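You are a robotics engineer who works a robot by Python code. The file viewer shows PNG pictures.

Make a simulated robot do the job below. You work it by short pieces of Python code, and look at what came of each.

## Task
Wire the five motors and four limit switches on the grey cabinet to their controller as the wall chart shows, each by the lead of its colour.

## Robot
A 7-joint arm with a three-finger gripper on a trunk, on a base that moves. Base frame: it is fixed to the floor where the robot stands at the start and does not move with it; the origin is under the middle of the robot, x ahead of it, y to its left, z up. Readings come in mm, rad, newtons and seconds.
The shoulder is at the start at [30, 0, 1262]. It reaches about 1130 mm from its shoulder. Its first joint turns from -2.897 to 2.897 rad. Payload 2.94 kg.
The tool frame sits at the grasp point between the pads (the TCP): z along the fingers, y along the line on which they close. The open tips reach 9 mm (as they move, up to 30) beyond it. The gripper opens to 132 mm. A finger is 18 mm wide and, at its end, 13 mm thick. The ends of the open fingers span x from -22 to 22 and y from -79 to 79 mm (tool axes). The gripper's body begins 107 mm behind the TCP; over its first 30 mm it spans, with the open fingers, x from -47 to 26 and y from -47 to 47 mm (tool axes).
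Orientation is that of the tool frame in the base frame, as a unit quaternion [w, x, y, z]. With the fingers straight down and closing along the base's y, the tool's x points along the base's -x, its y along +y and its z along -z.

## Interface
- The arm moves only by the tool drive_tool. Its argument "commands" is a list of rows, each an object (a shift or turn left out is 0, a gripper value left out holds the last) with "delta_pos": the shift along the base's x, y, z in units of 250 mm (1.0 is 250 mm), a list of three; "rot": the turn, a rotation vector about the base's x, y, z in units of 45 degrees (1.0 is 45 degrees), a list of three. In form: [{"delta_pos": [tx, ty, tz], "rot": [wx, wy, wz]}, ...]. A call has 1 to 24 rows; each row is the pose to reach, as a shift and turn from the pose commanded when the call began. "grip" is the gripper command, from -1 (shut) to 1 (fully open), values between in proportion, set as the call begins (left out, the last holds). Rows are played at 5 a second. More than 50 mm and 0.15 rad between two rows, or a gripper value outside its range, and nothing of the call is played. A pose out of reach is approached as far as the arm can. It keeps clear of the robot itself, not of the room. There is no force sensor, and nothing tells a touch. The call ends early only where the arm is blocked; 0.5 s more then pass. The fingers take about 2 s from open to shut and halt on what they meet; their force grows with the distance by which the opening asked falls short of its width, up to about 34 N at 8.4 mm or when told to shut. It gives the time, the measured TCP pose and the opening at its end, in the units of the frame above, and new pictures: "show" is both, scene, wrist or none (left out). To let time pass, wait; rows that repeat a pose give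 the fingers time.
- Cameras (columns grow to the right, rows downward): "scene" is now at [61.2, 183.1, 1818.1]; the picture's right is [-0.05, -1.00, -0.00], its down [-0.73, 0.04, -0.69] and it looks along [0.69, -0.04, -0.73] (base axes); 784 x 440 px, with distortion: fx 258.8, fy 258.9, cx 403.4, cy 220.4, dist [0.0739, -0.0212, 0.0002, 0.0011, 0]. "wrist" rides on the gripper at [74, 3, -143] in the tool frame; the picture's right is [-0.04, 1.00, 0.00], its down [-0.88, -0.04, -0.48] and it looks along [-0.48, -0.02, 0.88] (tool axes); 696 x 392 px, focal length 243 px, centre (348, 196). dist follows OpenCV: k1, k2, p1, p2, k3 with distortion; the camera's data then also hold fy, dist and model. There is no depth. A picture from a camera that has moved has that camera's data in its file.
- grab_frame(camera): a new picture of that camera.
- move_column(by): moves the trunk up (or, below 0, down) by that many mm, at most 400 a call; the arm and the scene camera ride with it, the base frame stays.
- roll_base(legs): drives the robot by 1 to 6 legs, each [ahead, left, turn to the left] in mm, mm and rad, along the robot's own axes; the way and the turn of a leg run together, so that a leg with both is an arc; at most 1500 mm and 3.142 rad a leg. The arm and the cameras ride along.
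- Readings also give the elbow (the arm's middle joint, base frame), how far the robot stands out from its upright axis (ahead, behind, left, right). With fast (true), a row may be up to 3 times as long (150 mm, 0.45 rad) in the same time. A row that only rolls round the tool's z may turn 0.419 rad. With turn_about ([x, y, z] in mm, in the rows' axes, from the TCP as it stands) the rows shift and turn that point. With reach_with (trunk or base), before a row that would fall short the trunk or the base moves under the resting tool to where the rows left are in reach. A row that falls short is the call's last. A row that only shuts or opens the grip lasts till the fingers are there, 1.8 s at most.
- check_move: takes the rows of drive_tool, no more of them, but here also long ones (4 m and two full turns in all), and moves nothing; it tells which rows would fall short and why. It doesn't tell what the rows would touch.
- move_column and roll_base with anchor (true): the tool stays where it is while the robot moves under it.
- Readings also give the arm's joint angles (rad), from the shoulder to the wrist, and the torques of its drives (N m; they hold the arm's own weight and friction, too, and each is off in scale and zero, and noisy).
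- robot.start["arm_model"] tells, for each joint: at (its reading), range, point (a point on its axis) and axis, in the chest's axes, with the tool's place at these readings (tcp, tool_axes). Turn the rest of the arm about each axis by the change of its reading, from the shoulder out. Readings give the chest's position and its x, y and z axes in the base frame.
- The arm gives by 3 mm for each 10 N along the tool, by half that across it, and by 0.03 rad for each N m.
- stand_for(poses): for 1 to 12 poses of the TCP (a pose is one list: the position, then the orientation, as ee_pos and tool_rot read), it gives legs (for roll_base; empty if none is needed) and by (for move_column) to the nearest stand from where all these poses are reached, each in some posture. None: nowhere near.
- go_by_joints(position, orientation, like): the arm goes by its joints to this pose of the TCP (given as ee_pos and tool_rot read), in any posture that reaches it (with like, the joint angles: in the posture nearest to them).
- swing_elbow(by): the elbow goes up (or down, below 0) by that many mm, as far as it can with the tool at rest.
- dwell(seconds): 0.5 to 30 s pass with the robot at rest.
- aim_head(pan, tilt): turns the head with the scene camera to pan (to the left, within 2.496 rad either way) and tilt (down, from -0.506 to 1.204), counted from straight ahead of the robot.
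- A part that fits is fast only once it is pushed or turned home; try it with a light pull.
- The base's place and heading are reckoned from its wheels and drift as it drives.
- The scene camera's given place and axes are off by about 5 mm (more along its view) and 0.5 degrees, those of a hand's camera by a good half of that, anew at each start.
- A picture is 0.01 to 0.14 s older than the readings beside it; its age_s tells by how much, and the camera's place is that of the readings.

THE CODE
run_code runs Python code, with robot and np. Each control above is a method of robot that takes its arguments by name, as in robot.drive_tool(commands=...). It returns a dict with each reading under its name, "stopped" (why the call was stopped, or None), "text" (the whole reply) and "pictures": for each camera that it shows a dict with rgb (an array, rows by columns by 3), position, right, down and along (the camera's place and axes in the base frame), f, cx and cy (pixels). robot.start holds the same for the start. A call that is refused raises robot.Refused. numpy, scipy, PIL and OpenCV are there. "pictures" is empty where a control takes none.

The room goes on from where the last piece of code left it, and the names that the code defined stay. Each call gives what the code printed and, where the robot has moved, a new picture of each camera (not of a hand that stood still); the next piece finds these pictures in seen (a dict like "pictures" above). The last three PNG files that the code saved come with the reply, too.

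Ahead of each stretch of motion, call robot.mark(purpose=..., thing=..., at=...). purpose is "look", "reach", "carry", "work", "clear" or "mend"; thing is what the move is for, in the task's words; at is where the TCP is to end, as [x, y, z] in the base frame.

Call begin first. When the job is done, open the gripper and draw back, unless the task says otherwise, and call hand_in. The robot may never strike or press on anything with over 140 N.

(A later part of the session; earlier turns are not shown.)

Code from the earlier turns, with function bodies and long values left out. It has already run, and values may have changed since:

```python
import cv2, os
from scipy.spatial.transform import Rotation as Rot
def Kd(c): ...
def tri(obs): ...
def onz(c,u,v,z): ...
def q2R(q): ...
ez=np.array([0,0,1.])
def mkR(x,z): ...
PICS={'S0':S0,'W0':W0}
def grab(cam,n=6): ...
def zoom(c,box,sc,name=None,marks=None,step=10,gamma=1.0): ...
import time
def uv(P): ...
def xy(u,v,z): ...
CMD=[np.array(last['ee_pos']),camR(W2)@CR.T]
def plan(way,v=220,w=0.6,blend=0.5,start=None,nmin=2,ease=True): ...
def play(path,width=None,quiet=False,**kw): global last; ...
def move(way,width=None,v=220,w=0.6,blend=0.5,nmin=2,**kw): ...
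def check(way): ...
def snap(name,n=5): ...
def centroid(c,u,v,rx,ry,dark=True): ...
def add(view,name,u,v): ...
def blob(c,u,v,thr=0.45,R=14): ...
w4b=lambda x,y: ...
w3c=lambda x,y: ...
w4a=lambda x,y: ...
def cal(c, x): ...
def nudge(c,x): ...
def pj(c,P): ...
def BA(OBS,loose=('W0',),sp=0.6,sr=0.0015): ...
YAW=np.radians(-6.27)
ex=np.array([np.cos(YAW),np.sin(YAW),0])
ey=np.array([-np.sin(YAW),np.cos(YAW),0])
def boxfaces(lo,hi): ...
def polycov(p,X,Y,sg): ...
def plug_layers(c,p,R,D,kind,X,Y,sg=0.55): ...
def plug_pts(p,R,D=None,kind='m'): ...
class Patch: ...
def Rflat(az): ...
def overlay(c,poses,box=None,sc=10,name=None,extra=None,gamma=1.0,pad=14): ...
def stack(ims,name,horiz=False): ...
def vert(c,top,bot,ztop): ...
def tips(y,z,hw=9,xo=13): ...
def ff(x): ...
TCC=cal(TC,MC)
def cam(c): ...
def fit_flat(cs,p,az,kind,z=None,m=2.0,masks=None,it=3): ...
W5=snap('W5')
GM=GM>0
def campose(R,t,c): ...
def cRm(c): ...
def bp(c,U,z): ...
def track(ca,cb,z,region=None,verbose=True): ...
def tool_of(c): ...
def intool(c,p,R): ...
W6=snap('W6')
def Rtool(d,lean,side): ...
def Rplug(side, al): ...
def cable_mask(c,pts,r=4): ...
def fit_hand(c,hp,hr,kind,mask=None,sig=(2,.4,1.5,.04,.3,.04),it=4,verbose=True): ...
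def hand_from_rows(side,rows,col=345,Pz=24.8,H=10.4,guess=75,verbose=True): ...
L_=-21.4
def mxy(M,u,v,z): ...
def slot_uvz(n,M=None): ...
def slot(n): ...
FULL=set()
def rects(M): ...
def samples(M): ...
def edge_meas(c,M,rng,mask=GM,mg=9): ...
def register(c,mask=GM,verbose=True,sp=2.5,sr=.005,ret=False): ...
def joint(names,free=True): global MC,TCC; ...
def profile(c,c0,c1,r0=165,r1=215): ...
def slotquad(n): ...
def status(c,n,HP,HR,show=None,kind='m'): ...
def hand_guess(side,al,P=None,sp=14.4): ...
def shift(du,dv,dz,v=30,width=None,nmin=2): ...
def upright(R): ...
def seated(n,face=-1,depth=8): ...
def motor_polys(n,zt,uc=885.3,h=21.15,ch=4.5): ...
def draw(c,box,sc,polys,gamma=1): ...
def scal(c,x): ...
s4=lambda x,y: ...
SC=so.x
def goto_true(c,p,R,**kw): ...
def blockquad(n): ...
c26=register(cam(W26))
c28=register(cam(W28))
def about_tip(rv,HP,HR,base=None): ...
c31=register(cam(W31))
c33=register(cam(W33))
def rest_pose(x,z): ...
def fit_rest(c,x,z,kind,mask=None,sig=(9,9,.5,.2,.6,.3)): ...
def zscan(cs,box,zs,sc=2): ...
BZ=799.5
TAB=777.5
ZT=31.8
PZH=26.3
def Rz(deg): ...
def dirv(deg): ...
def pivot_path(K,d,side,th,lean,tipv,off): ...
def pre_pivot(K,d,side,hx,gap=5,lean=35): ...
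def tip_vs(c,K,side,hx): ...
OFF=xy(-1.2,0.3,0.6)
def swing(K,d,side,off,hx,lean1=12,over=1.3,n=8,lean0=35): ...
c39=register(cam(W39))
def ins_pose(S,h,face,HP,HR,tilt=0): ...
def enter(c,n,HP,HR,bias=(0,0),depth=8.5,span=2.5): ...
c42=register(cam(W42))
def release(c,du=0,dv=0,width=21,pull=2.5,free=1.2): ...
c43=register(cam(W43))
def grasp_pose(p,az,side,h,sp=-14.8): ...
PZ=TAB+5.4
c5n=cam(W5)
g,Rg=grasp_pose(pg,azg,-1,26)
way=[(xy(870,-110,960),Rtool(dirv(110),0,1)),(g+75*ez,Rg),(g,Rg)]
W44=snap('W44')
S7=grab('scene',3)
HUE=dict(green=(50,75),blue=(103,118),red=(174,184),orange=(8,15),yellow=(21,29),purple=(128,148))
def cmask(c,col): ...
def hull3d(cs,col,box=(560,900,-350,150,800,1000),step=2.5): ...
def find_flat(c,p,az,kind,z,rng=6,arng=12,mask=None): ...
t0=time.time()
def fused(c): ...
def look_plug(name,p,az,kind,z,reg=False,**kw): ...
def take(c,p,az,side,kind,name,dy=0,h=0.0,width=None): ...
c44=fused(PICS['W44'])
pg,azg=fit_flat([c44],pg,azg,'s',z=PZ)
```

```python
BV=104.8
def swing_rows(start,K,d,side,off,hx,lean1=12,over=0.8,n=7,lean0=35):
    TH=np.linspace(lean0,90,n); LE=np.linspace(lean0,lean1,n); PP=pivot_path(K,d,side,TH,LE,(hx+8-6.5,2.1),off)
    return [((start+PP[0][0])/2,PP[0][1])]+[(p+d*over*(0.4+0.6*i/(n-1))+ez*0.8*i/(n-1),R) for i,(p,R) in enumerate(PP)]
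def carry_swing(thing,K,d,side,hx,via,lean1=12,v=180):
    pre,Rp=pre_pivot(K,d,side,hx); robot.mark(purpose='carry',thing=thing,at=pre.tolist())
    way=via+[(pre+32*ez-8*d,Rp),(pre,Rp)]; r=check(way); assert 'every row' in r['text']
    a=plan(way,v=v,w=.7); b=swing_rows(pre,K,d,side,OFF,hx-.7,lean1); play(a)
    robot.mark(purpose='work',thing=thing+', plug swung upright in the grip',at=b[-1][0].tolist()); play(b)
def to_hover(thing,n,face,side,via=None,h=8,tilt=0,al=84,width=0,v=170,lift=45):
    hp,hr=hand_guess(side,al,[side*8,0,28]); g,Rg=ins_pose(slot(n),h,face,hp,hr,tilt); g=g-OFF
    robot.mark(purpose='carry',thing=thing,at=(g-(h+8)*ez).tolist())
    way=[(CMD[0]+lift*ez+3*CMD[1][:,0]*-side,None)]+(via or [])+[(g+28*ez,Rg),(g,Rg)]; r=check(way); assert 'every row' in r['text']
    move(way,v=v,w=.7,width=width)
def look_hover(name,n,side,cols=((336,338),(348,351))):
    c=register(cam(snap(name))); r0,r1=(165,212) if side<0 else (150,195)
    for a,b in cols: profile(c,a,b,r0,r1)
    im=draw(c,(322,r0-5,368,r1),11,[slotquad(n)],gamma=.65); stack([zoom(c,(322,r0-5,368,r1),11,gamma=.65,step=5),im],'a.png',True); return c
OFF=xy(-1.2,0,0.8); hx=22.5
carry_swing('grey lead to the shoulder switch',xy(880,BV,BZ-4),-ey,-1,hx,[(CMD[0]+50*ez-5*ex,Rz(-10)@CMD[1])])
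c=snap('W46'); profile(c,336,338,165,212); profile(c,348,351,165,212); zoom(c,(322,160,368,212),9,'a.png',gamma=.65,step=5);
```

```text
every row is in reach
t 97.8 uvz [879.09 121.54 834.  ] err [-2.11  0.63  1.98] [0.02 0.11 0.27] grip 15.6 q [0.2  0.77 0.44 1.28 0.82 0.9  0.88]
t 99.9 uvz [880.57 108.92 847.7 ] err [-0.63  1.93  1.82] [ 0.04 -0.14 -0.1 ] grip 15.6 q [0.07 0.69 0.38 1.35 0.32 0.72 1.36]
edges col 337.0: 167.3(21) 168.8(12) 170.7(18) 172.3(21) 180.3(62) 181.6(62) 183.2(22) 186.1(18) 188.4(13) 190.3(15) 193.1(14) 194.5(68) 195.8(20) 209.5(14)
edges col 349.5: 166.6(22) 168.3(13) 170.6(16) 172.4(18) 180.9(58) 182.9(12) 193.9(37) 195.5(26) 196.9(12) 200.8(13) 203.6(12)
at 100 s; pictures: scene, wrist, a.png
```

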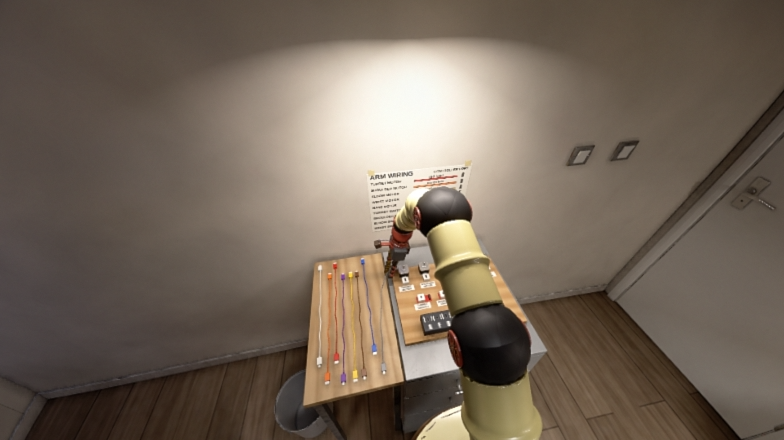

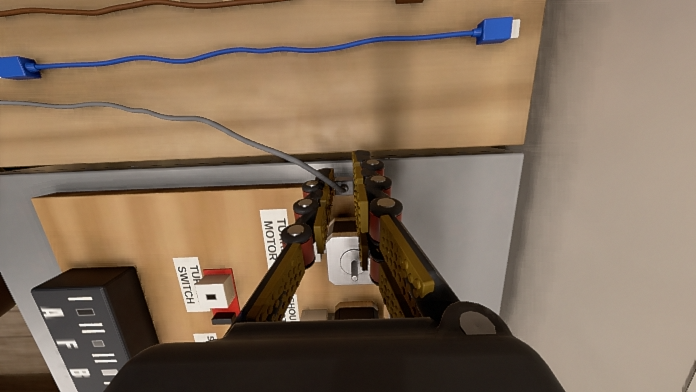

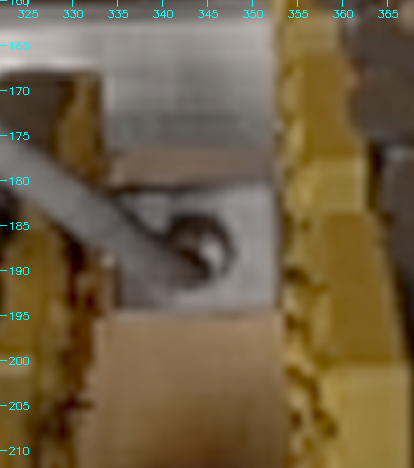

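```python
def to_hover(thing,n,face,HP,HR,via=None,h=8,tilt=0,width=0,v=170,lift=55,back=None):
    g,Rg=ins_pose(slot(n),h,face,HP,HR,tilt); g=g-OFF
    robot.mark(purpose='carry',thing=thing,at=(g-(h+8)*ez).tolist())
    way=[(CMD[0]+lift*ez+(0 if back is None else back),None)]+(via or [])+[(g+30*ez,Rg),(g,Rg)]; r=check(way); assert 'every row' in r['text']
    move(way,v=v,w=.7,width=width)
HP,HR=hand_from_rows(-1,{(0,-1):176.3,(L_,-1):180.7,(L_,1):194.2},col=349.5,H=10.8,Pz=27)
to_hover('grey lead into the shoulder switch','S2',-1,HP,HR,lift=70,back=-14*ex+3*ey)
c47=look_hover('W47','S2',-1)
```

```text
P x,z, swing [-6.04 27.19 74.82] res [-0.12 -1.06  1.22  0.27 -0.18] tip [-11.9    0.    48.81]
every row is in reach
t 102.8 uvz [753.13 -81.74 875.  ] err [-2.1   0.81  0.71] [-0.29 -0.06 -0.12] grip 15.6 q [0.43 0.45 0.49 1.62 0.39 0.7  0.94]
reg n 238 med px 0.15 corr [ 3.19 -0.59  0.83] [-0.14  0.11 -0.03]
edges col 337.0: 167.3(28) 169.5(15) 171.9(18) 175.1(13) 176.5(120) 180.4(55) 181.6(32) 183.2(33) 189.7(26) 191.1(26) 194.5(55) 206.6(50) 209.7(38)
edges col 349.5: 169.4(12) 171.5(12) 176.4(130) 178.0(20) 179.6(18) 185.5(15) 194.6(35) 206.5(26)
at 103 s; pictures: scene, wrist, a.png
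```

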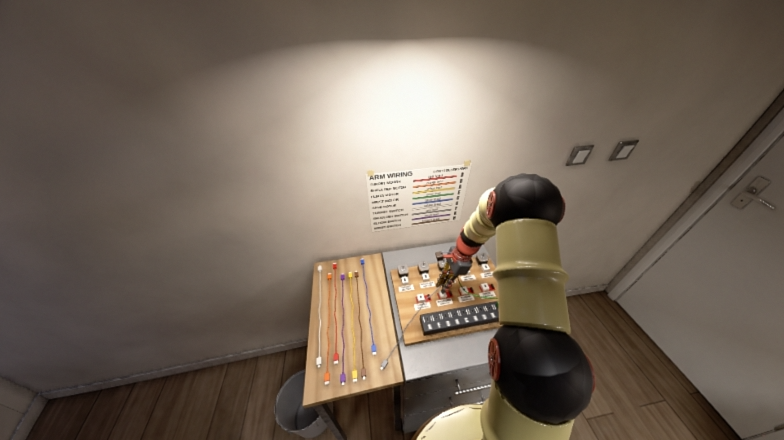

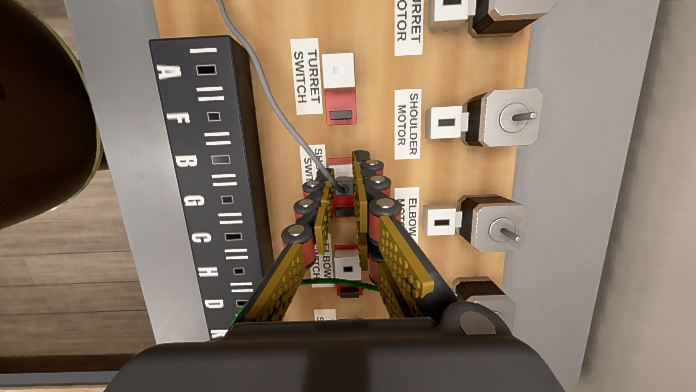

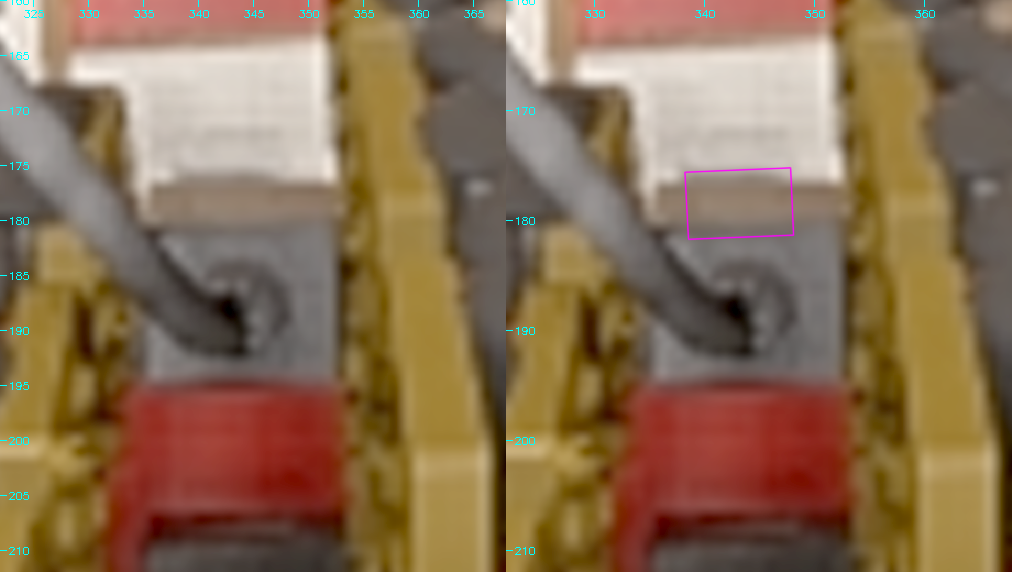

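```python
def rows3(side,a,b,c_,pz=27.5,col=349.5):
    return hand_from_rows(side,{(0,side):a,(L_,side):b,(L_,-side):c_},col=col,H=10.8,guess=80,Pz=pz)
def half(c,n,HP,HR,name,kind,bias=(0,0)):
    e,p,R=status(c,n,HP,HR)
    if abs(R[:,0]@ey)>0.035:   # stand the plug upright about its tip on the way in
        print('tilted, not entering'); return c
    enter(c,n,HP,HR,bias=bias)
    c=register(cam(snap(name))); print(last['joint torques'][:4]); side=np.sign(HP[0]); profile(c,348,351,*((165,212) if side<0 else (150,195)))
    e,p,R=status(c,n,HP,HR); return c
def home(c,n,HP,HR,name,kind,face,push=9.0):
    e,p,R=status(c,n,HP,HR); assert e[2]<-2.2
    robot.mark(purpose='work',thing='plug pushed home',at=(CMD[0]-push*ez).tolist())
    p0=CMD[0].copy(); play([(p0-push*k*ez,CMD[1]) for k in(.37,.74,1)])
    c=register(cam(snap(name))); print(last['joint torques'][:4]); side=np.sign(HP[0]); profile(c,348,351,*((165,212) if side<0 else (150,195)))
    e,p,R=status(c,n,HP,HR)
    overlay(c,[(*seated(n,face),kind)],box=(324,168,364,208) if side<0 else (324,150,364,190),sc=9,name='a.png',gamma=.7); return c
HP,HR=rows3(-1,176.1,180.3,194.4)
c48=half(c47,'S2',HP,HR,'W48','s')
if status(c48,'S2',HP,HR)[0][2]<-2.5: c49=home(c48,'S2',HP,HR,'W49','s',-1)
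```

```text
P x,z, swing [-6.05 27.47 74.98] res [ 0.01  0.1  -0.12 -0.05 -0.18] tip [-11.85   0.    49.1 ]
tip-slot uvz [ 1.39 -0.99  8.47] tilt u,v deg -0.2 -0.1 twist -0.2 tool-cmd [ 0.35 -0.86  1.54]
t 104.5 uvz [753.95 -81.85 863.1 ] err [ 0.1  -0.29  5.77] [-0.19 -0.13 -0.21] grip 15.6 q [0.43 0.46 0.5  1.61 0.4  0.68 0.93]
reg n 242 med px 0.15 corr [ 0.5   0.12 -0.22] [-0.11  0.18 -0.09]
[1.45, -21.52, -18.43, -8.81]
edges col 349.5: 166.9(58) 169.5(12) 171.6(12) 174.1(18) 175.6(98) 177.5(14) 180.3(29) 181.7(12) 185.5(12) 195.3(118) 196.9(130) 202.5(20) 206.1(12)
tip-slot uvz [ 0.24  0.42 -4.53] tilt u,v deg 0.0 -0.1 twist -0.2 tool-cmd [ 0.4  -0.49  5.51]
tip-slot uvz [ 0.24  0.42 -4.53] tilt u,v deg 0.0 -0.1 twist -0.2 tool-cmd [ 0.4  -0.49  5.51]
tip-slot uvz [ 0.24  0.42 -4.53] tilt u,v deg 0.0 -0.1 twist -0.2 tool-cmd [ 0.4  -0.49  5.51]
t 105.4 uvz [752.7  -81.48 861.2 ] err [-1.14  0.07 12.87] [-0.2  -0.16  0.03] grip 15.6 q [0.43 0.47 0.5  1.6  0.4  0.68 0.93]
reg n 243 med px 0.15 corr [1.28 0.26 1.39] [-0.08  0.03  0.03]
[1.48, -13.67, -13.39, -7.24]
edges col 349.5: 165.7(24) 167.4(66) 175.8(71) 177.7(18) 180.4(29) 181.7(14) 195.5(136) 197.4(134) 199.4(12) 202.3(12) 207.3(13)
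tip-slot uvz [ 0.24  0.33 -6.01] tilt u,v deg 0.1 -0.1 twist -0.1 tool-cmd [ 0.36 -0.55 13.03]
at 105 s; pictures: scene, wrist, a.png
```

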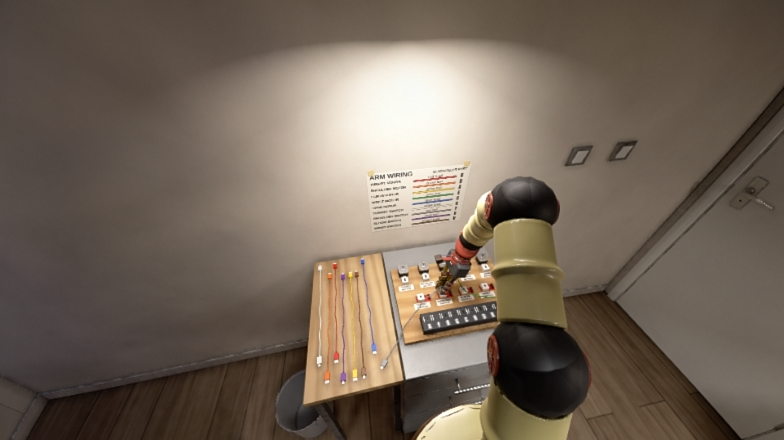

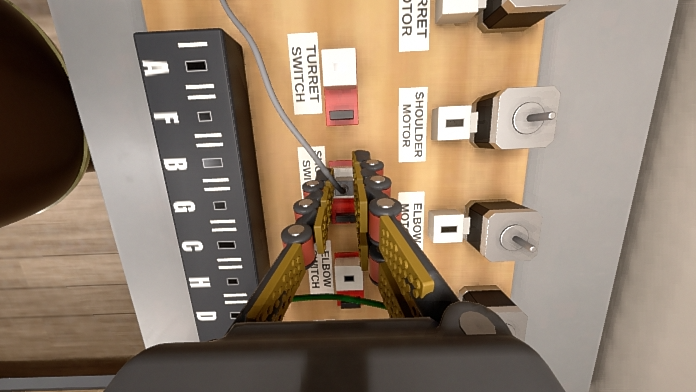

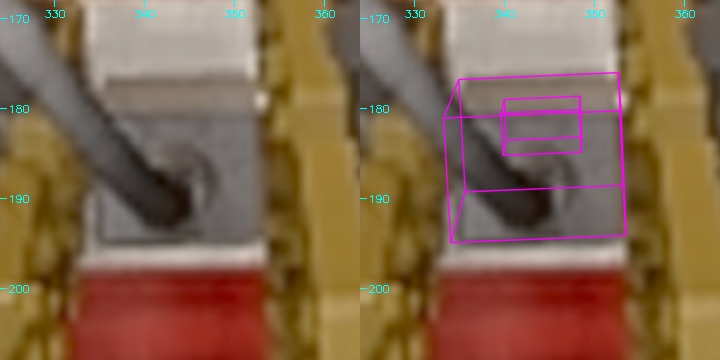

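```python
release(c49,dv=0.2,width=23); FULL.add('S2')
def scene_plug(box,name='b.png',sc=14):
    c=scal(grab('scene',4),SC); zoom(c,box,sc,name,step=5); return c
def seat_check(c,names,out='c.png'):
    ims=[]
    for n,face in names:
        q=pj(c,slot(n))
        if 15<q[0]<680 and 15<q[1]<375: ims.append(overlay(c,[(*seated(n,face),'m' if (n[0]=='M' or n in 'ABCDE') else 's')],sc=8,gamma=.75,pad=7))
    if ims: stack(ims,out)
cs=scene_plug((368,345,408,380))
```

```text
t 106.5 uvz [752.59 -81.39 861.4 ] err [-1.25 -0.04 -1.25] [-0.28 -0.2  -0.3 ] grip 15.6 q [0.43 0.46 0.51 1.62 0.41 0.67 0.92]
light pull: hand rose -0.3 mm [1.32, -28.37, -24.27, -9.78]
open 22.8 107.7
at 108 s; pictures: scene, wrist, b.png
```

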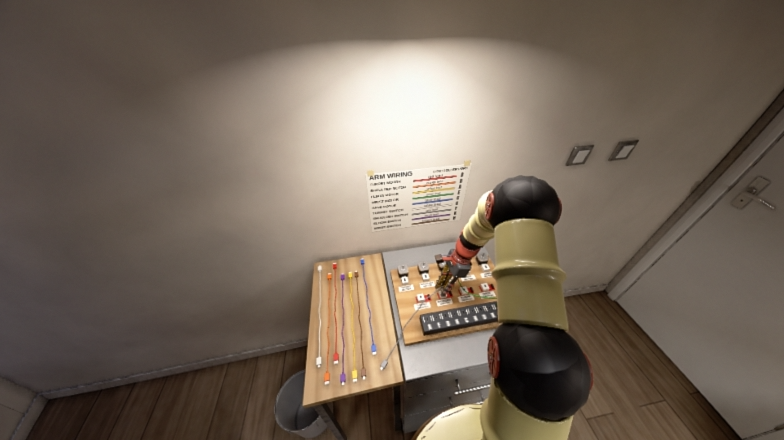

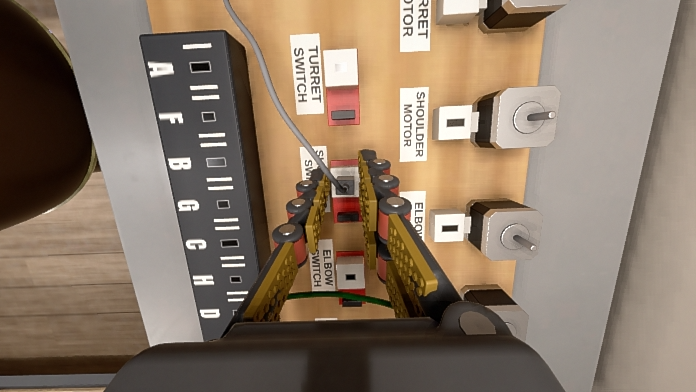

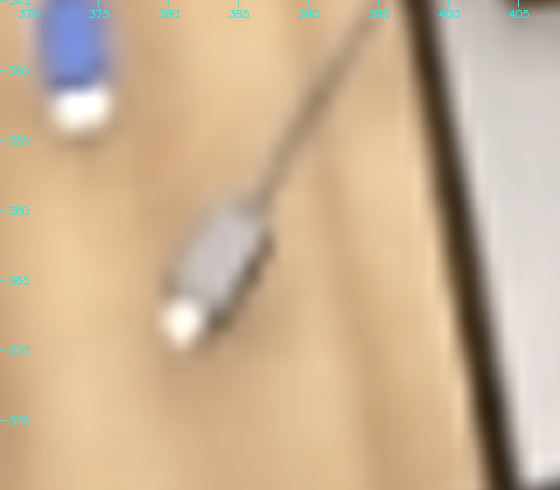

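```python
def from_scene(cs,blade,rear,z):
    a=onz(cs,*blade,z+2); b=onz(cs,*rear,z+4); d=(a-b)*[1,1,0]; d/=np.linalg.norm(d); p=a-4*d; p[2]=z; az=np.arctan2(d[1],d[0]); print(uv(p),np.degrees(az-YAW)); return p,az
def go_over(thing,p,az,side,via,width=None,h=28,v=220):
    g,Rg=grasp_pose(p,az,side,h); robot.mark(purpose='reach',thing=thing,at=grasp_pose(p,az,side,0)[0].tolist())
    way=via+[(g+60*ez,Rg),(g,Rg)]; r=check(way); assert 'every row' in r['text']; move(way,v=v,w=.7,width=width)
pg,azg=from_scene(cs,(381,368),(385.8,360.3),PZ)
go_over('free plug of the grey lead',pg,azg,1,[(CMD[0]-CMD[1][:,2]*85,None)])
c50,pg,azg=look_plug('W50',pg,azg,'s',PZ)
```

```text
[549.76 192.14 782.9 ] 134.86462005600936
every row is in reach
t 111.6 uvz [562.5 178.2 839.4] err [-2.28  1.16  2.1 ] [-0.25 -0.03 -0.29] grip 22.8 q [-0.3   0.16  0.69  2.03 -0.01  0.26  1.22]
plug [548.47 189.09 782.9 ] az 138.4 in tool [18.01 -2.55 55.94] true-cmd [-1.81  1.16  1.56]
at 112 s; pictures: scene, wrist, a.png
```

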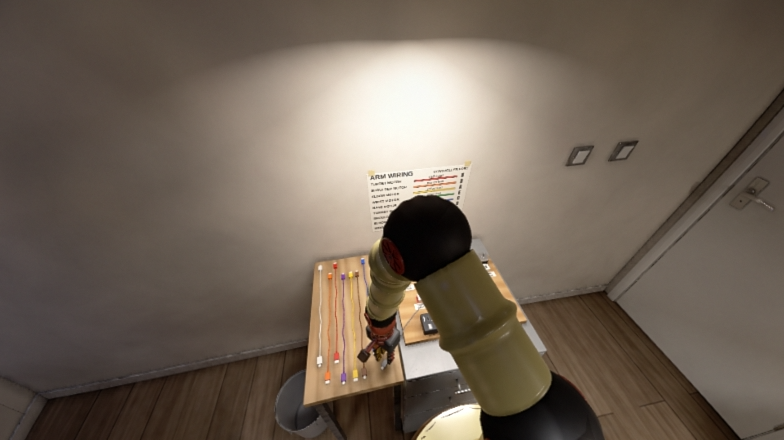

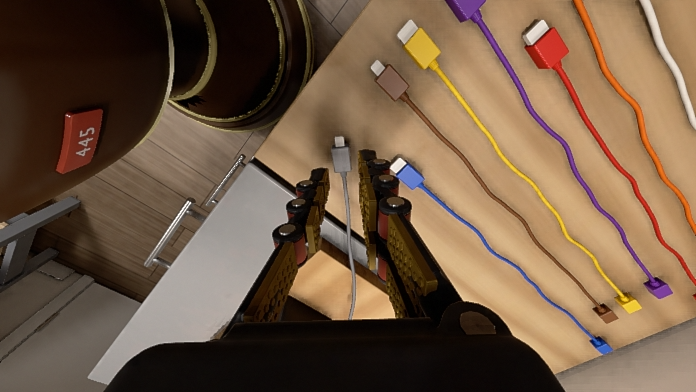

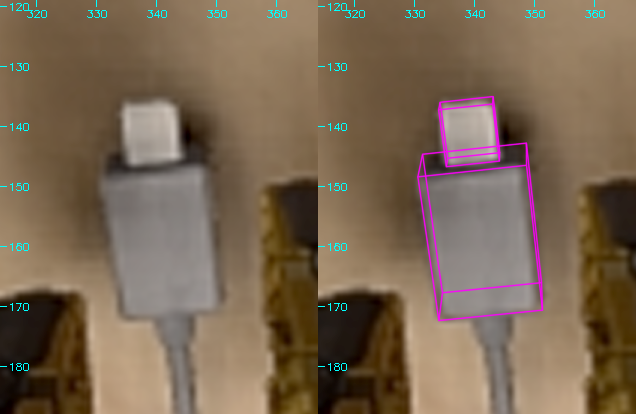

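```python
print([uv(p) for p in bp(c49,[(134,35),(219,29.5)],833.4)],[uv(p) for p in bp(c47,[(149,39.5),(230,35.5)],833.4)])
hx=take(c50,pg,azg,1,'s','W51'); profile(PICS['W51'],340,344,135,190);
```

```text
[array([614.63,  31.12, 833.4 ]), array([674.04,  31.62, 833.4 ])] [array([614.68,  32.55, 833.4 ]), array([676.  ,  32.12, 833.4 ])]
t 113.0 uvz [565.24 175.28 809.6 ] err [-0.53  1.09  1.86] [-0.41  0.23  0.03] grip 22.8 q [-0.29  0.22  0.72  2.   -0.    0.21  1.12]
t 114.1 uvz [565.02 173.65 808.3 ] err [-0.75 -0.55  0.56] [-0.41  0.23  0.03] grip 15.6 q [-0.29  0.22  0.72  2.   -0.01  0.21  1.13]
[-0.47, -17.28, -17.16, -5.67]
hand: P [ 7.73 -0.21 27.26] +- [0.14 0.07 0.41] swing 2.1 rot [-1.24 -2.14 -0.1 ] +- [0.36 0.56 0.24] tip [30.12 -0.24 28.1 ] rms 0.57
edges col 342.0: 140.3(82) 150.2(31) 151.6(126) 154.3(51) 155.8(18) 158.5(14) 180.9(23)
at 114 s; pictures: scene, wrist, a.png
```

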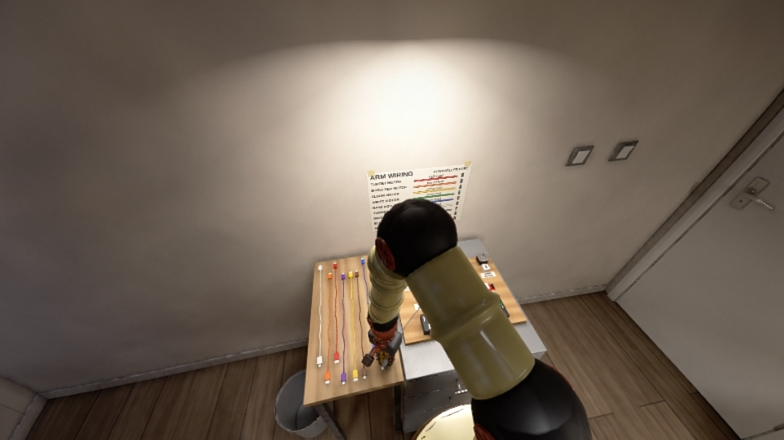

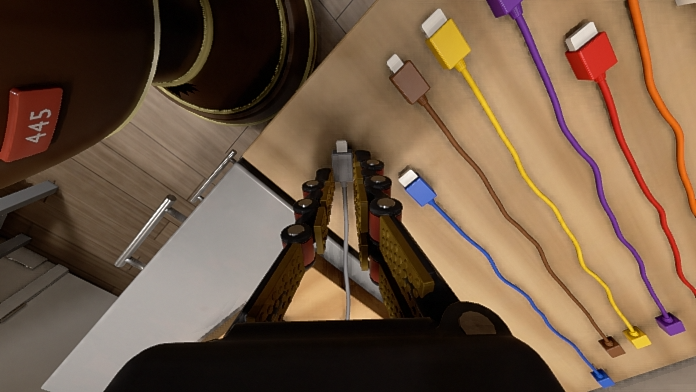

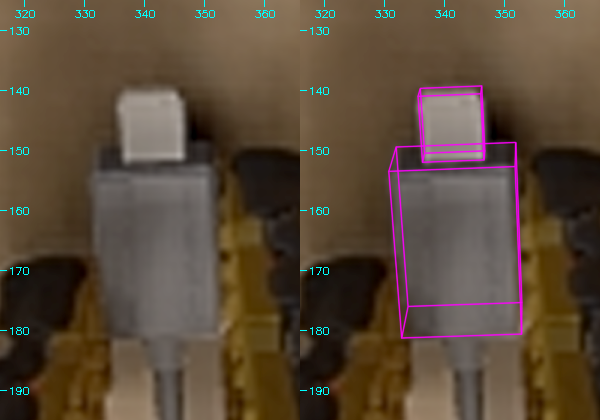

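```python
CE=32.5
carry_swing('grey lead to port F',xy(646,CE,833.4-4.5),-ey,1,hx,[(CMD[0]+80*ez+20*ex-25*ey,Rz(45)@CMD[1])],lean1=8)
c52=look_hover('W52','F',1); print(last['joint torques'])
```

```text
every row is in reach
t 119.2 uvz [644.93  49.73 865.4 ] err [-2.27  1.44  0.2 ] [ 0.05 -0.08 -0.22] grip 15.6 q [ 0.4  -0.07  1.27  1.43  0.79  0.89 -2.49]
t 121.5 uvz [645.63  36.93 879.6 ] err [-1.57  0.36  0.83] [ 0.05 -0.12 -0.08] grip 15.6 q [ 0.17 -0.16  1.13  1.61  0.26  0.58 -1.84]
reg n 160 med px 0.17 corr [-0.46 -0.87  0.03] [0.05 0.13 0.  ]
edges col 337.0: 156.7(21) 158.4(51) 159.7(29) 166.7(50) 172.6(15) 180.1(35) 181.5(162) 182.8(44)
edges col 349.5: 156.1(15) 157.4(59) 158.7(38) 165.5(39) 167.4(20) 178.1(12) 179.3(44) 180.6(114) 182.0(15)
[1.26, -14.84, -21.31, -9.74, 0.05, 0.12, -0.26]
at 122 s; pictures: scene, wrist, a.png
```

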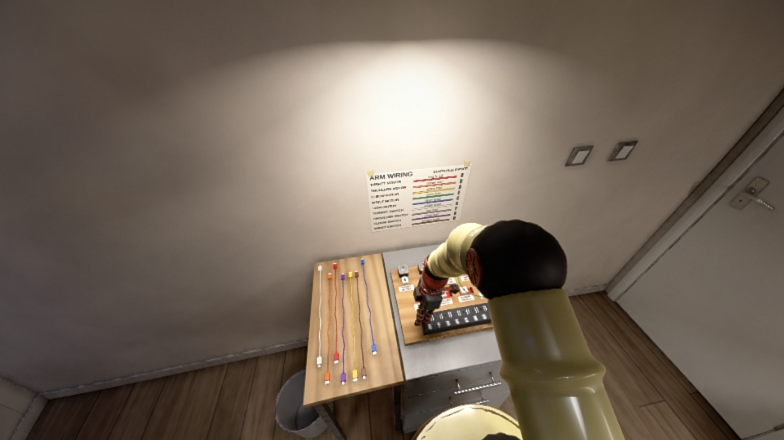

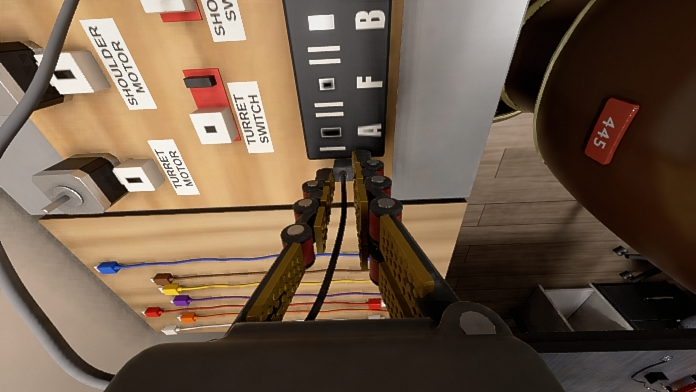

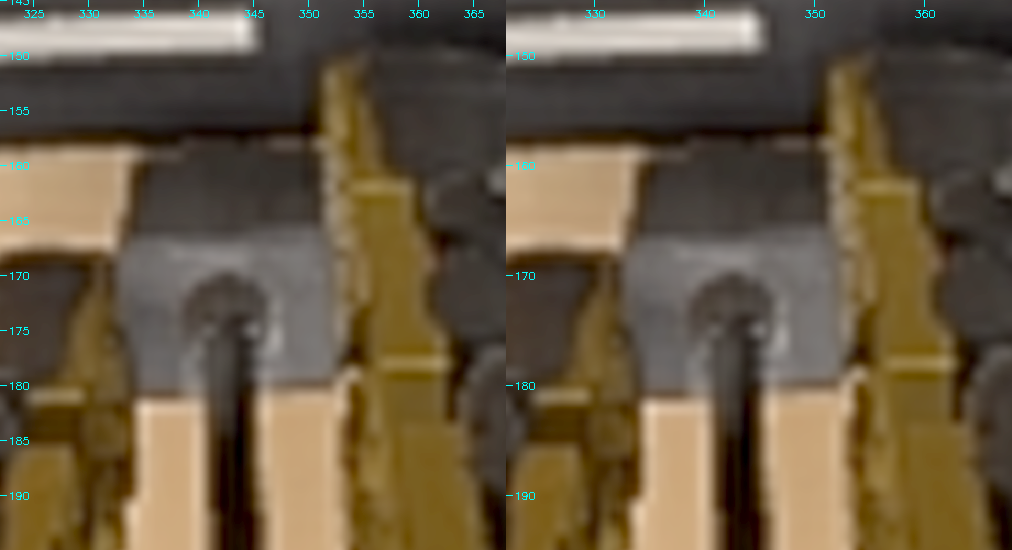

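```python
HP,HR=rows3(1,158.6,165.9,180.5,pz=29)
t,Rt=tool_of(c52); print('tip corner',uv(t+Rt@(HP+HR@[8,0,2.1])),'body corner',uv(t+Rt@(HP+HR@[0,0,5.4])))
g,Rg=ins_pose(slot('F'),8,-1,HP,HR); g,Rg=goto_true(c52,g,Rg)
robot.mark(purpose='carry',thing='grey lead into port F',at=(g-16*ez).tolist())
move([(CMD[0]+22*ez+3*ey,None),(g+8*ez,Rg),(g,Rg)],width=0,v=80,w=.4)
c53=look_hover('W53','F',1)
```

```text
P x,z, swing [ 6.26 28.78 94.79] res [ 0.24  1.1  -1.37 -0.32  0.25] tip [ 4.39  0.   51.1 ]
tip corner [646.09  37.57 828.24] body corner [646.07  32.58 835.31]
t 123.5 uvz [654.61 -15.5  891.3 ] err [-0.62  0.26  0.2 ] [ 0.46 -0.19  0.15] grip 15.6 q [ 0.15 -0.15  1.09  1.61 -0.14  0.59 -1.51]
reg n 224 med px 0.15 corr [-0.11 -1.06  1.52] [ 0.01  0.08 -0.09]
edges col 337.0: 166.9(40) 172.5(21) 180.0(23) 181.4(225) 182.8(212) 184.7(14) 191.5(48)
edges col 349.5: 153.4(14) 155.3(68) 156.7(43) 158.4(33) 166.0(46) 178.9(17) 180.5(219) 182.5(213) 184.2(14) 190.8(68) 192.5(66)
at 124 s; pictures: scene, wrist, a.png
```

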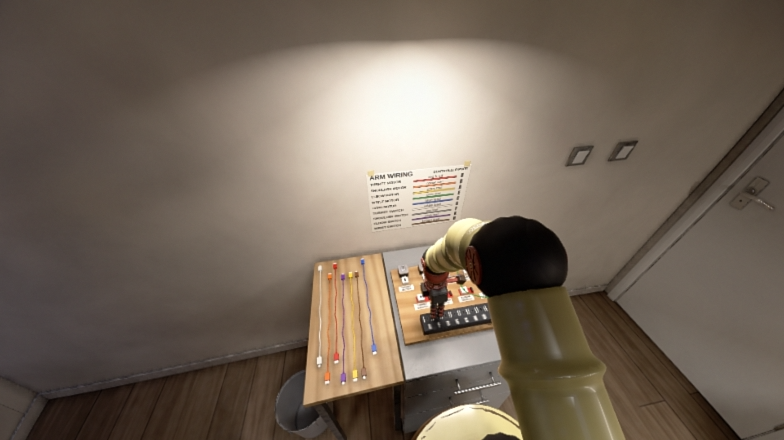

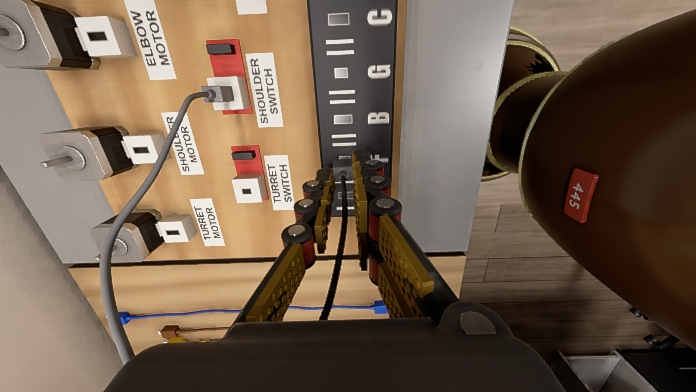

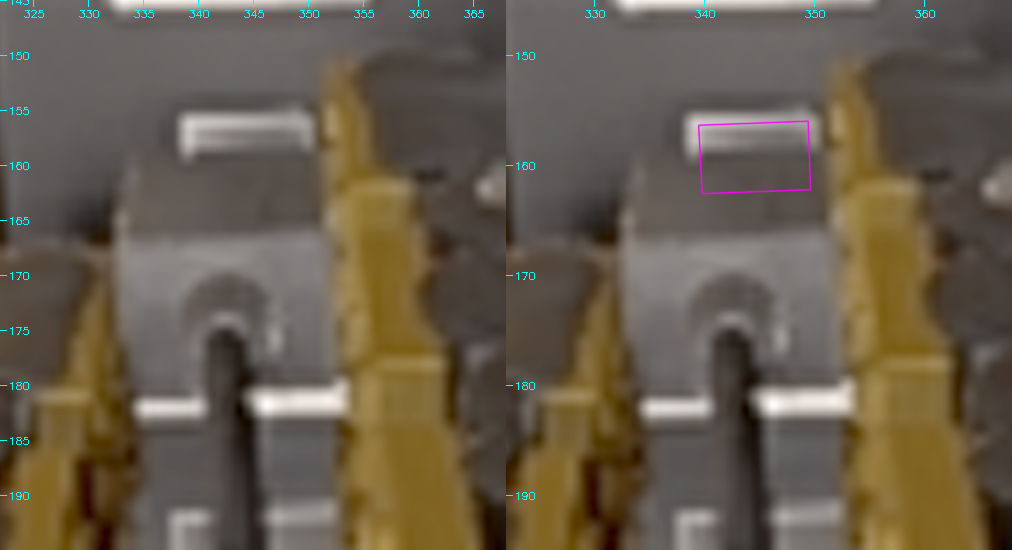

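```python
HP,HR=rows3(1,158.5,166.0,180.3,pz=30)
c54=half(c53,'F',HP,HR,'W54','s',bias=(-.15,0))
if status(c54,'F',HP,HR)[0][2]<-2.5: c55=home(c54,'F',HP,HR,'W55','s',-1,push=8.5)
```

```text
P x,z, swing [ 5.89 29.84 94.4 ] res [ 0.17  0.77 -0.96 -0.23  0.13] tip [ 4.17  0.   52.18]
tip-slot uvz [0.79 0.98 6.68] tilt u,v deg -0.0 0.0 twist 0.2 tool-cmd [-0.33  0.78  0.98]
t 125.4 uvz [653.82 -16.59 880.  ] err [-0.47  0.14  4.08] [ 0.13 -0.04  0.14] grip 15.6 q [ 0.15 -0.13  1.1   1.6  -0.15  0.57 -1.49]
reg n 218 med px 0.17 corr [-0.59 -1.78  0.62] [ 0.09  0.1  -0.04]
[0.8, -12.3, -19.26, -8.93]
edges col 349.5: 151.8(13) 166.1(47) 171.5(13) 176.6(12) 179.1(18) 180.4(72) 181.6(89) 185.6(160) 188.6(204) 190.5(13)
tip-slot uvz [-0.08 -0.51 -4.7 ] tilt u,v deg -0.1 -0.3 twist 0.3 tool-cmd [-0.21  0.55  4.73]
tip-slot uvz [-0.08 -0.51 -4.7 ] tilt u,v deg -0.1 -0.3 twist 0.3 tool-cmd [-0.21  0.55  4.73]
tip-slot uvz [-0.08 -0.51 -4.7 ] tilt u,v deg -0.1 -0.3 twist 0.3 tool-cmd [-0.21  0.55  4.73]
t 126.1 uvz [653.76 -16.   877.  ] err [-0.53  0.74  9.58] [-0.1  -0.3   0.15] grip 15.6 q [ 0.15 -0.12  1.1   1.59 -0.16  0.56 -1.49]
reg n 219 med px 0.18 corr [-1.05 -1.83  0.63] [0.2  0.13 0.01]
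[-0.44, -8.32, -13.74, -7.03]
edges col 349.5: 150.6(208) 166.2(47) 179.0(22) 180.5(172) 182.5(179) 184.4(14) 187.3(170) 189.8(152) 191.9(16)
tip-slot uvz [ 0.1  -0.56 -7.65] tilt u,v deg 0.0 -0.3 twist 0.2 tool-cmd [-0.15  0.56 10.27]
at 126 s; pictures: scene, wrist, a.png
```

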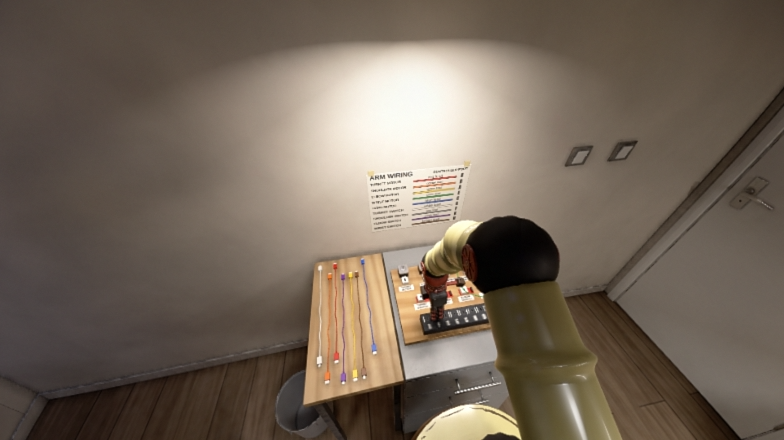

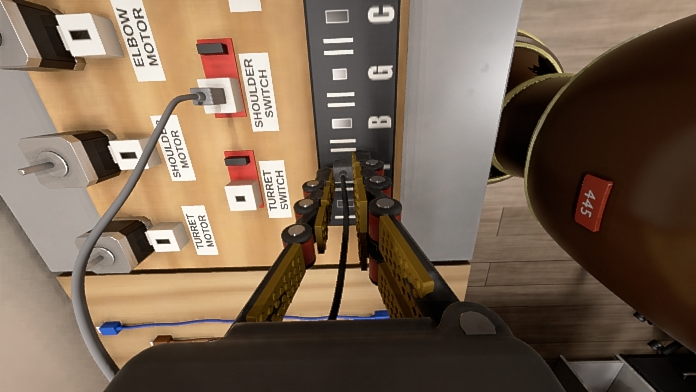

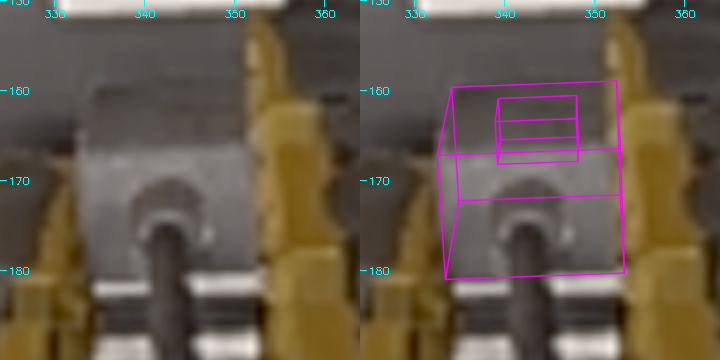

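```python
release(c55,width=23); FULL.add('F')
print('chart corner',*[uv(x) if len(x)==3 else x for x in tri([(c33,593.5,305.5),(c43,611,231.5)])])
seat_check(c55,[('S2',-1)])
pg,azg=find_flat(fused(PICS['W46']),xy(1015,219,PZ),YAW,'m',PZ); print(uv(pg),np.degrees(azg-YAW))
```

```text
t 126.9 uvz [653.89 -16.28 877.1 ] err [-0.4   0.45 -1.89] [ 0.29 -0.04  0.14] grip 15.6 q [ 0.15 -0.13  1.1   1.6  -0.14  0.57 -1.5 ]
light pull: hand rose -0.1 mm [1.19, -18.68, -24.65, -11.63]
open 22.6 127.9
chart corner [1077.36 -269.9   896.09] [0.32 0.32]
[1013.36  220.9   782.9 ] 1.5900747700772986
at 128 s; pictures: scene, wrist, c.png
```

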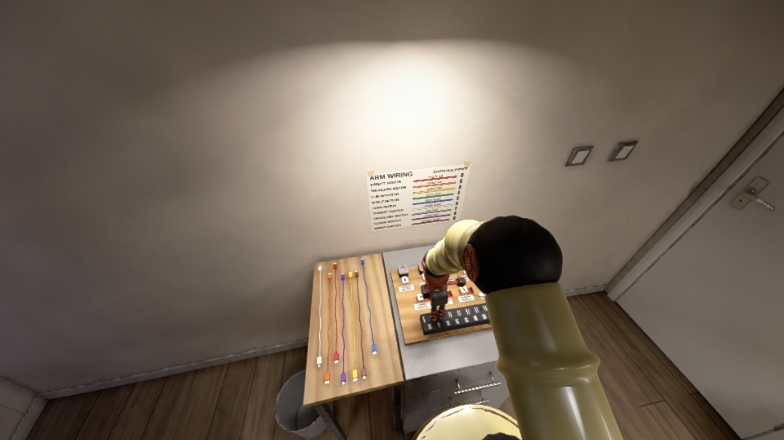

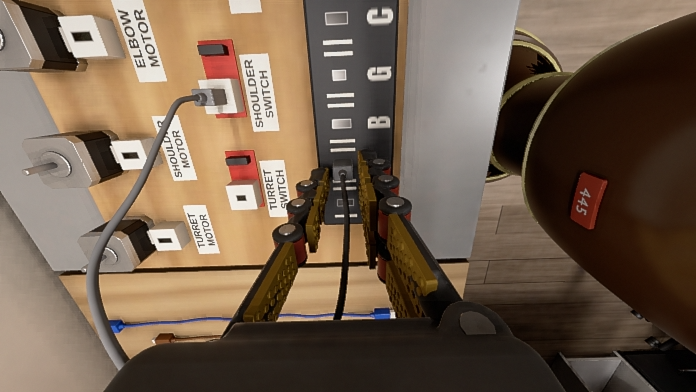

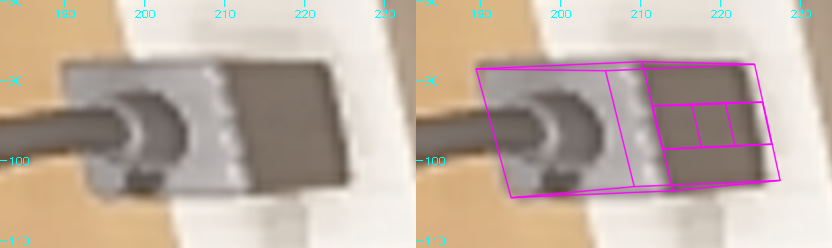

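```python
go_over('far plug of the blue lead',pg,azg,-1,[(CMD[0]+135*ez,None),(xy(800,130,1010),Rtool(dirv(215),0,1))])
c56,pg,azg=look_plug('W56',pg,azg,'m',PZ)
cs=scene_plug((385,235,530,350),sc=6)
```

```text
every row is in reach
t 132.8 uvz [989.54 222.3  837.6 ] err [-2.53  1.99  0.3 ] [-0.35  0.09 -0.02] grip 22.6 q [-0.14  0.96  0.49  0.61 -0.    1.08  0.22]
plug [1015.23  220.91  782.9 ] az 0.5 in tool [-25.06  -1.32  55.08] true-cmd [-1.84  1.43  0.72]
at 133 s; pictures: scene, wrist, a.png, b.png
```

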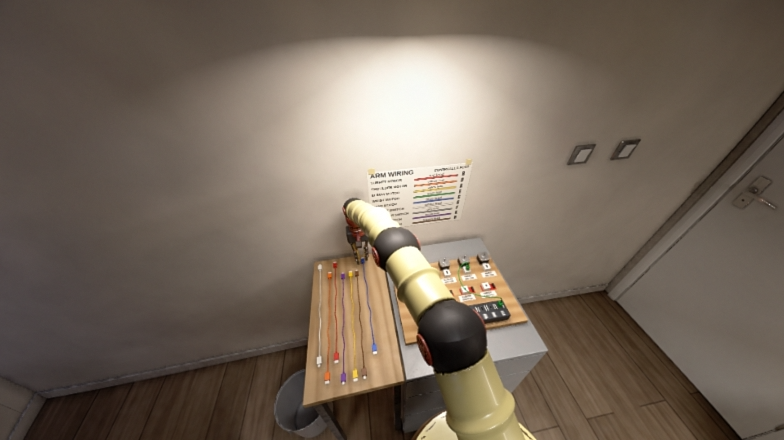

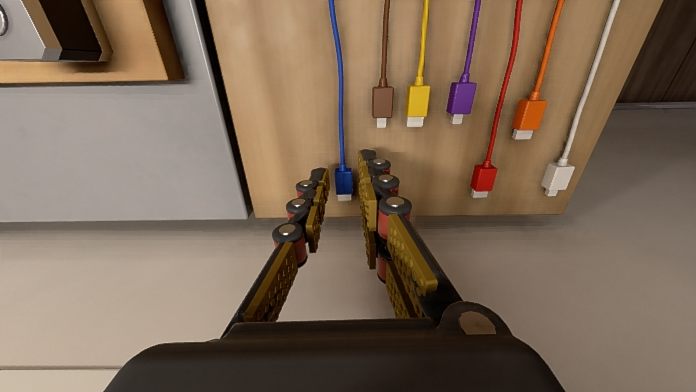

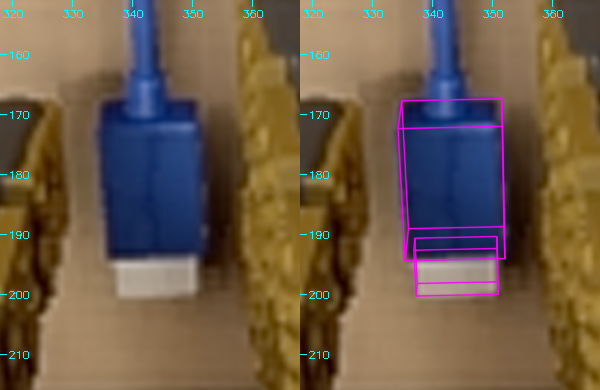

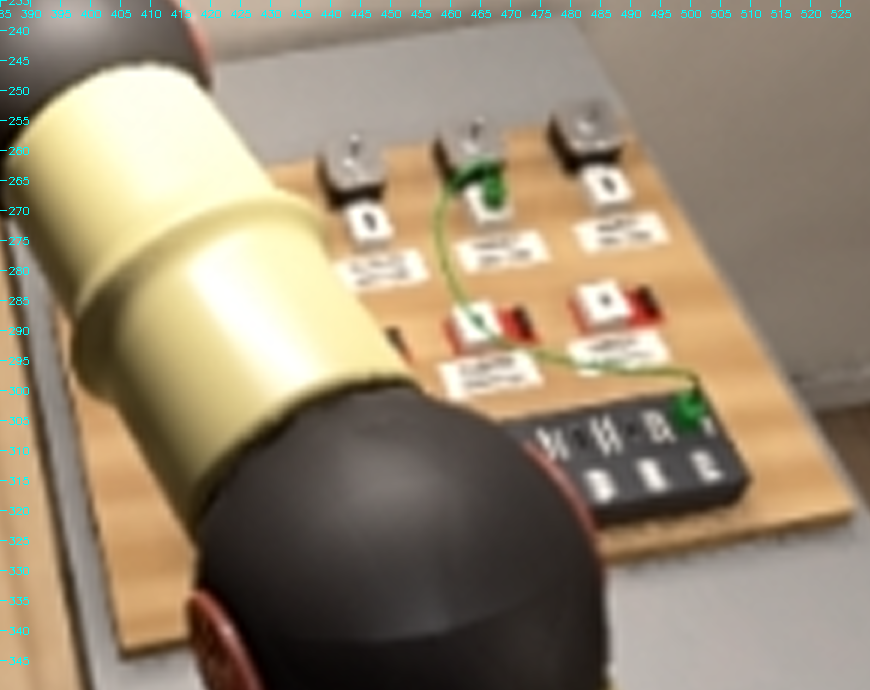

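```python
hx=take(c56,pg-1.0*Rflat(azg)[:,0]*-1*0+0.8*Rflat(azg)[:,0],azg,-1,'m','W57'); profile(PICS['W57'],341,346,195,222)
assert 19<hx<24.5 and 14.3<last['grip_width']<16.3
carry_swing('blue lead to port C',xy(890,BV,BZ-4),-ey,-1,hx,[(CMD[0]+50*ez-15*ex,Rz(-10)@CMD[1])])
c=snap('W58'); profile(c,336,338,165,212); profile(c,348,351,165,212); zoom(c,(322,160,368,212),9,'a.png',gamma=.65,step=5);
```

```text
t 134.1 uvz [996.13 220.01 808.8 ] err [-1.04  0.7   0.22] [-0.32 -0.14  0.05] grip 22.6 q [-0.13  1.02  0.48  0.58 -0.    1.06  0.23]
t 135.3 uvz [996.56 219.75 808.7 ] err [-0.61  0.45  0.12] [-0.44 -0.03  0.05] grip 15.1 q [-0.13  1.02  0.47  0.58 -0.    1.06  0.23]
[0.91, -36.27, -27.93, -13.86]
hand: P [-3.7   1.04 26.8 ] +- [0.24 0.06 0.42] swing -1.7 rot [ 6.25 -1.49  4.23] +- [0.55 0.57 0.21] tip [-26.03  -0.57  26.13] rms 0.74
edges col 343.5: 203.2(90) 204.8(14) 208.2(17) 209.6(51)
Traceback (most recent call last):
  File "code81", line 3, in <module>
    assert 19<hx<24.5 and 14.3<last['grip_width']<16.3
           ^^^^^^^^^^^^^^^^^^^^^^^^^^^^^^^^^^^^^^^^^^^
AssertionError
at 135 s; pictures: scene, wrist, a.png
```

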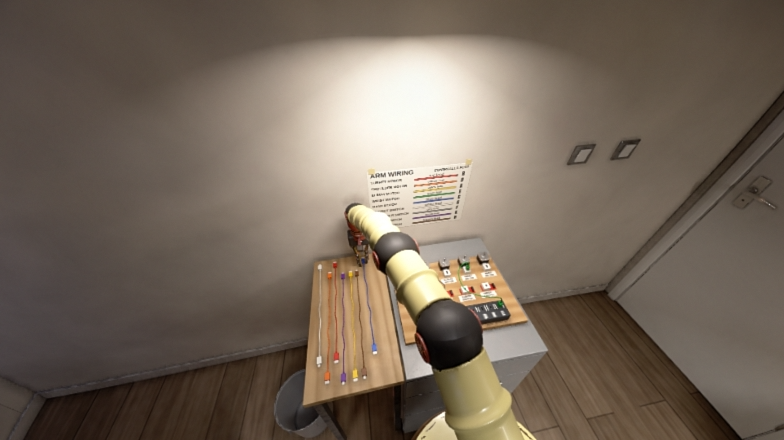

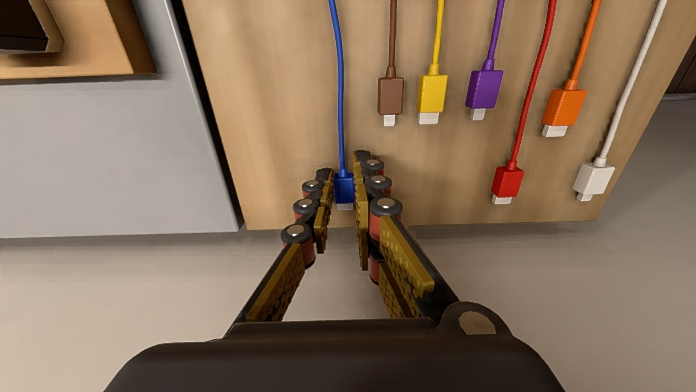

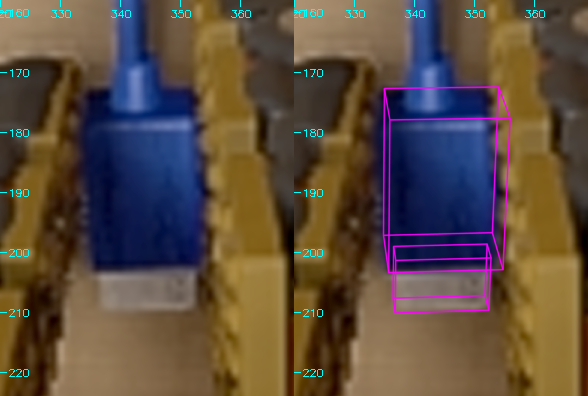

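```python
carry_swing('blue lead to port C',xy(890,BV,BZ-3.4),-ey,-1,hx+.7,[(CMD[0]+50*ez-15*ex,Rz(-10)@CMD[1])],lean1=9)
c=snap('W58'); profile(c,336,338,165,212); profile(c,348,351,165,212); zoom(c,(322,160,368,212),9,'a.png',gamma=.65,step=5);
```

```text
every row is in reach
t 139.6 uvz [889.63 118.97 831.5 ] err [-1.57  1.14  1.03] [-0.15  0.3   0.16] grip 15.1 q [0.2  0.65 0.72 1.02 0.76 0.97 0.96]
t 142.3 uvz [890.18 108.47 842.3 ] err [-1.02  0.06 -0.35] [-0.3  -0.09 -0.08] grip 15.1 q [0.05 0.58 0.66 1.11 0.22 0.79 1.48]
edges col 337.0: 172.6(108) 174.4(12) 179.1(28) 180.7(16) 203.2(75) 204.6(31) 206.4(21) 207.3(18) 208.7(106)
edges col 349.5: 166.4(12) 172.1(34) 178.2(76) 179.7(35) 201.0(26) 202.5(147) 203.9(33) 207.2(50) 208.7(198)
at 142 s; pictures: scene, wrist, a.png
```

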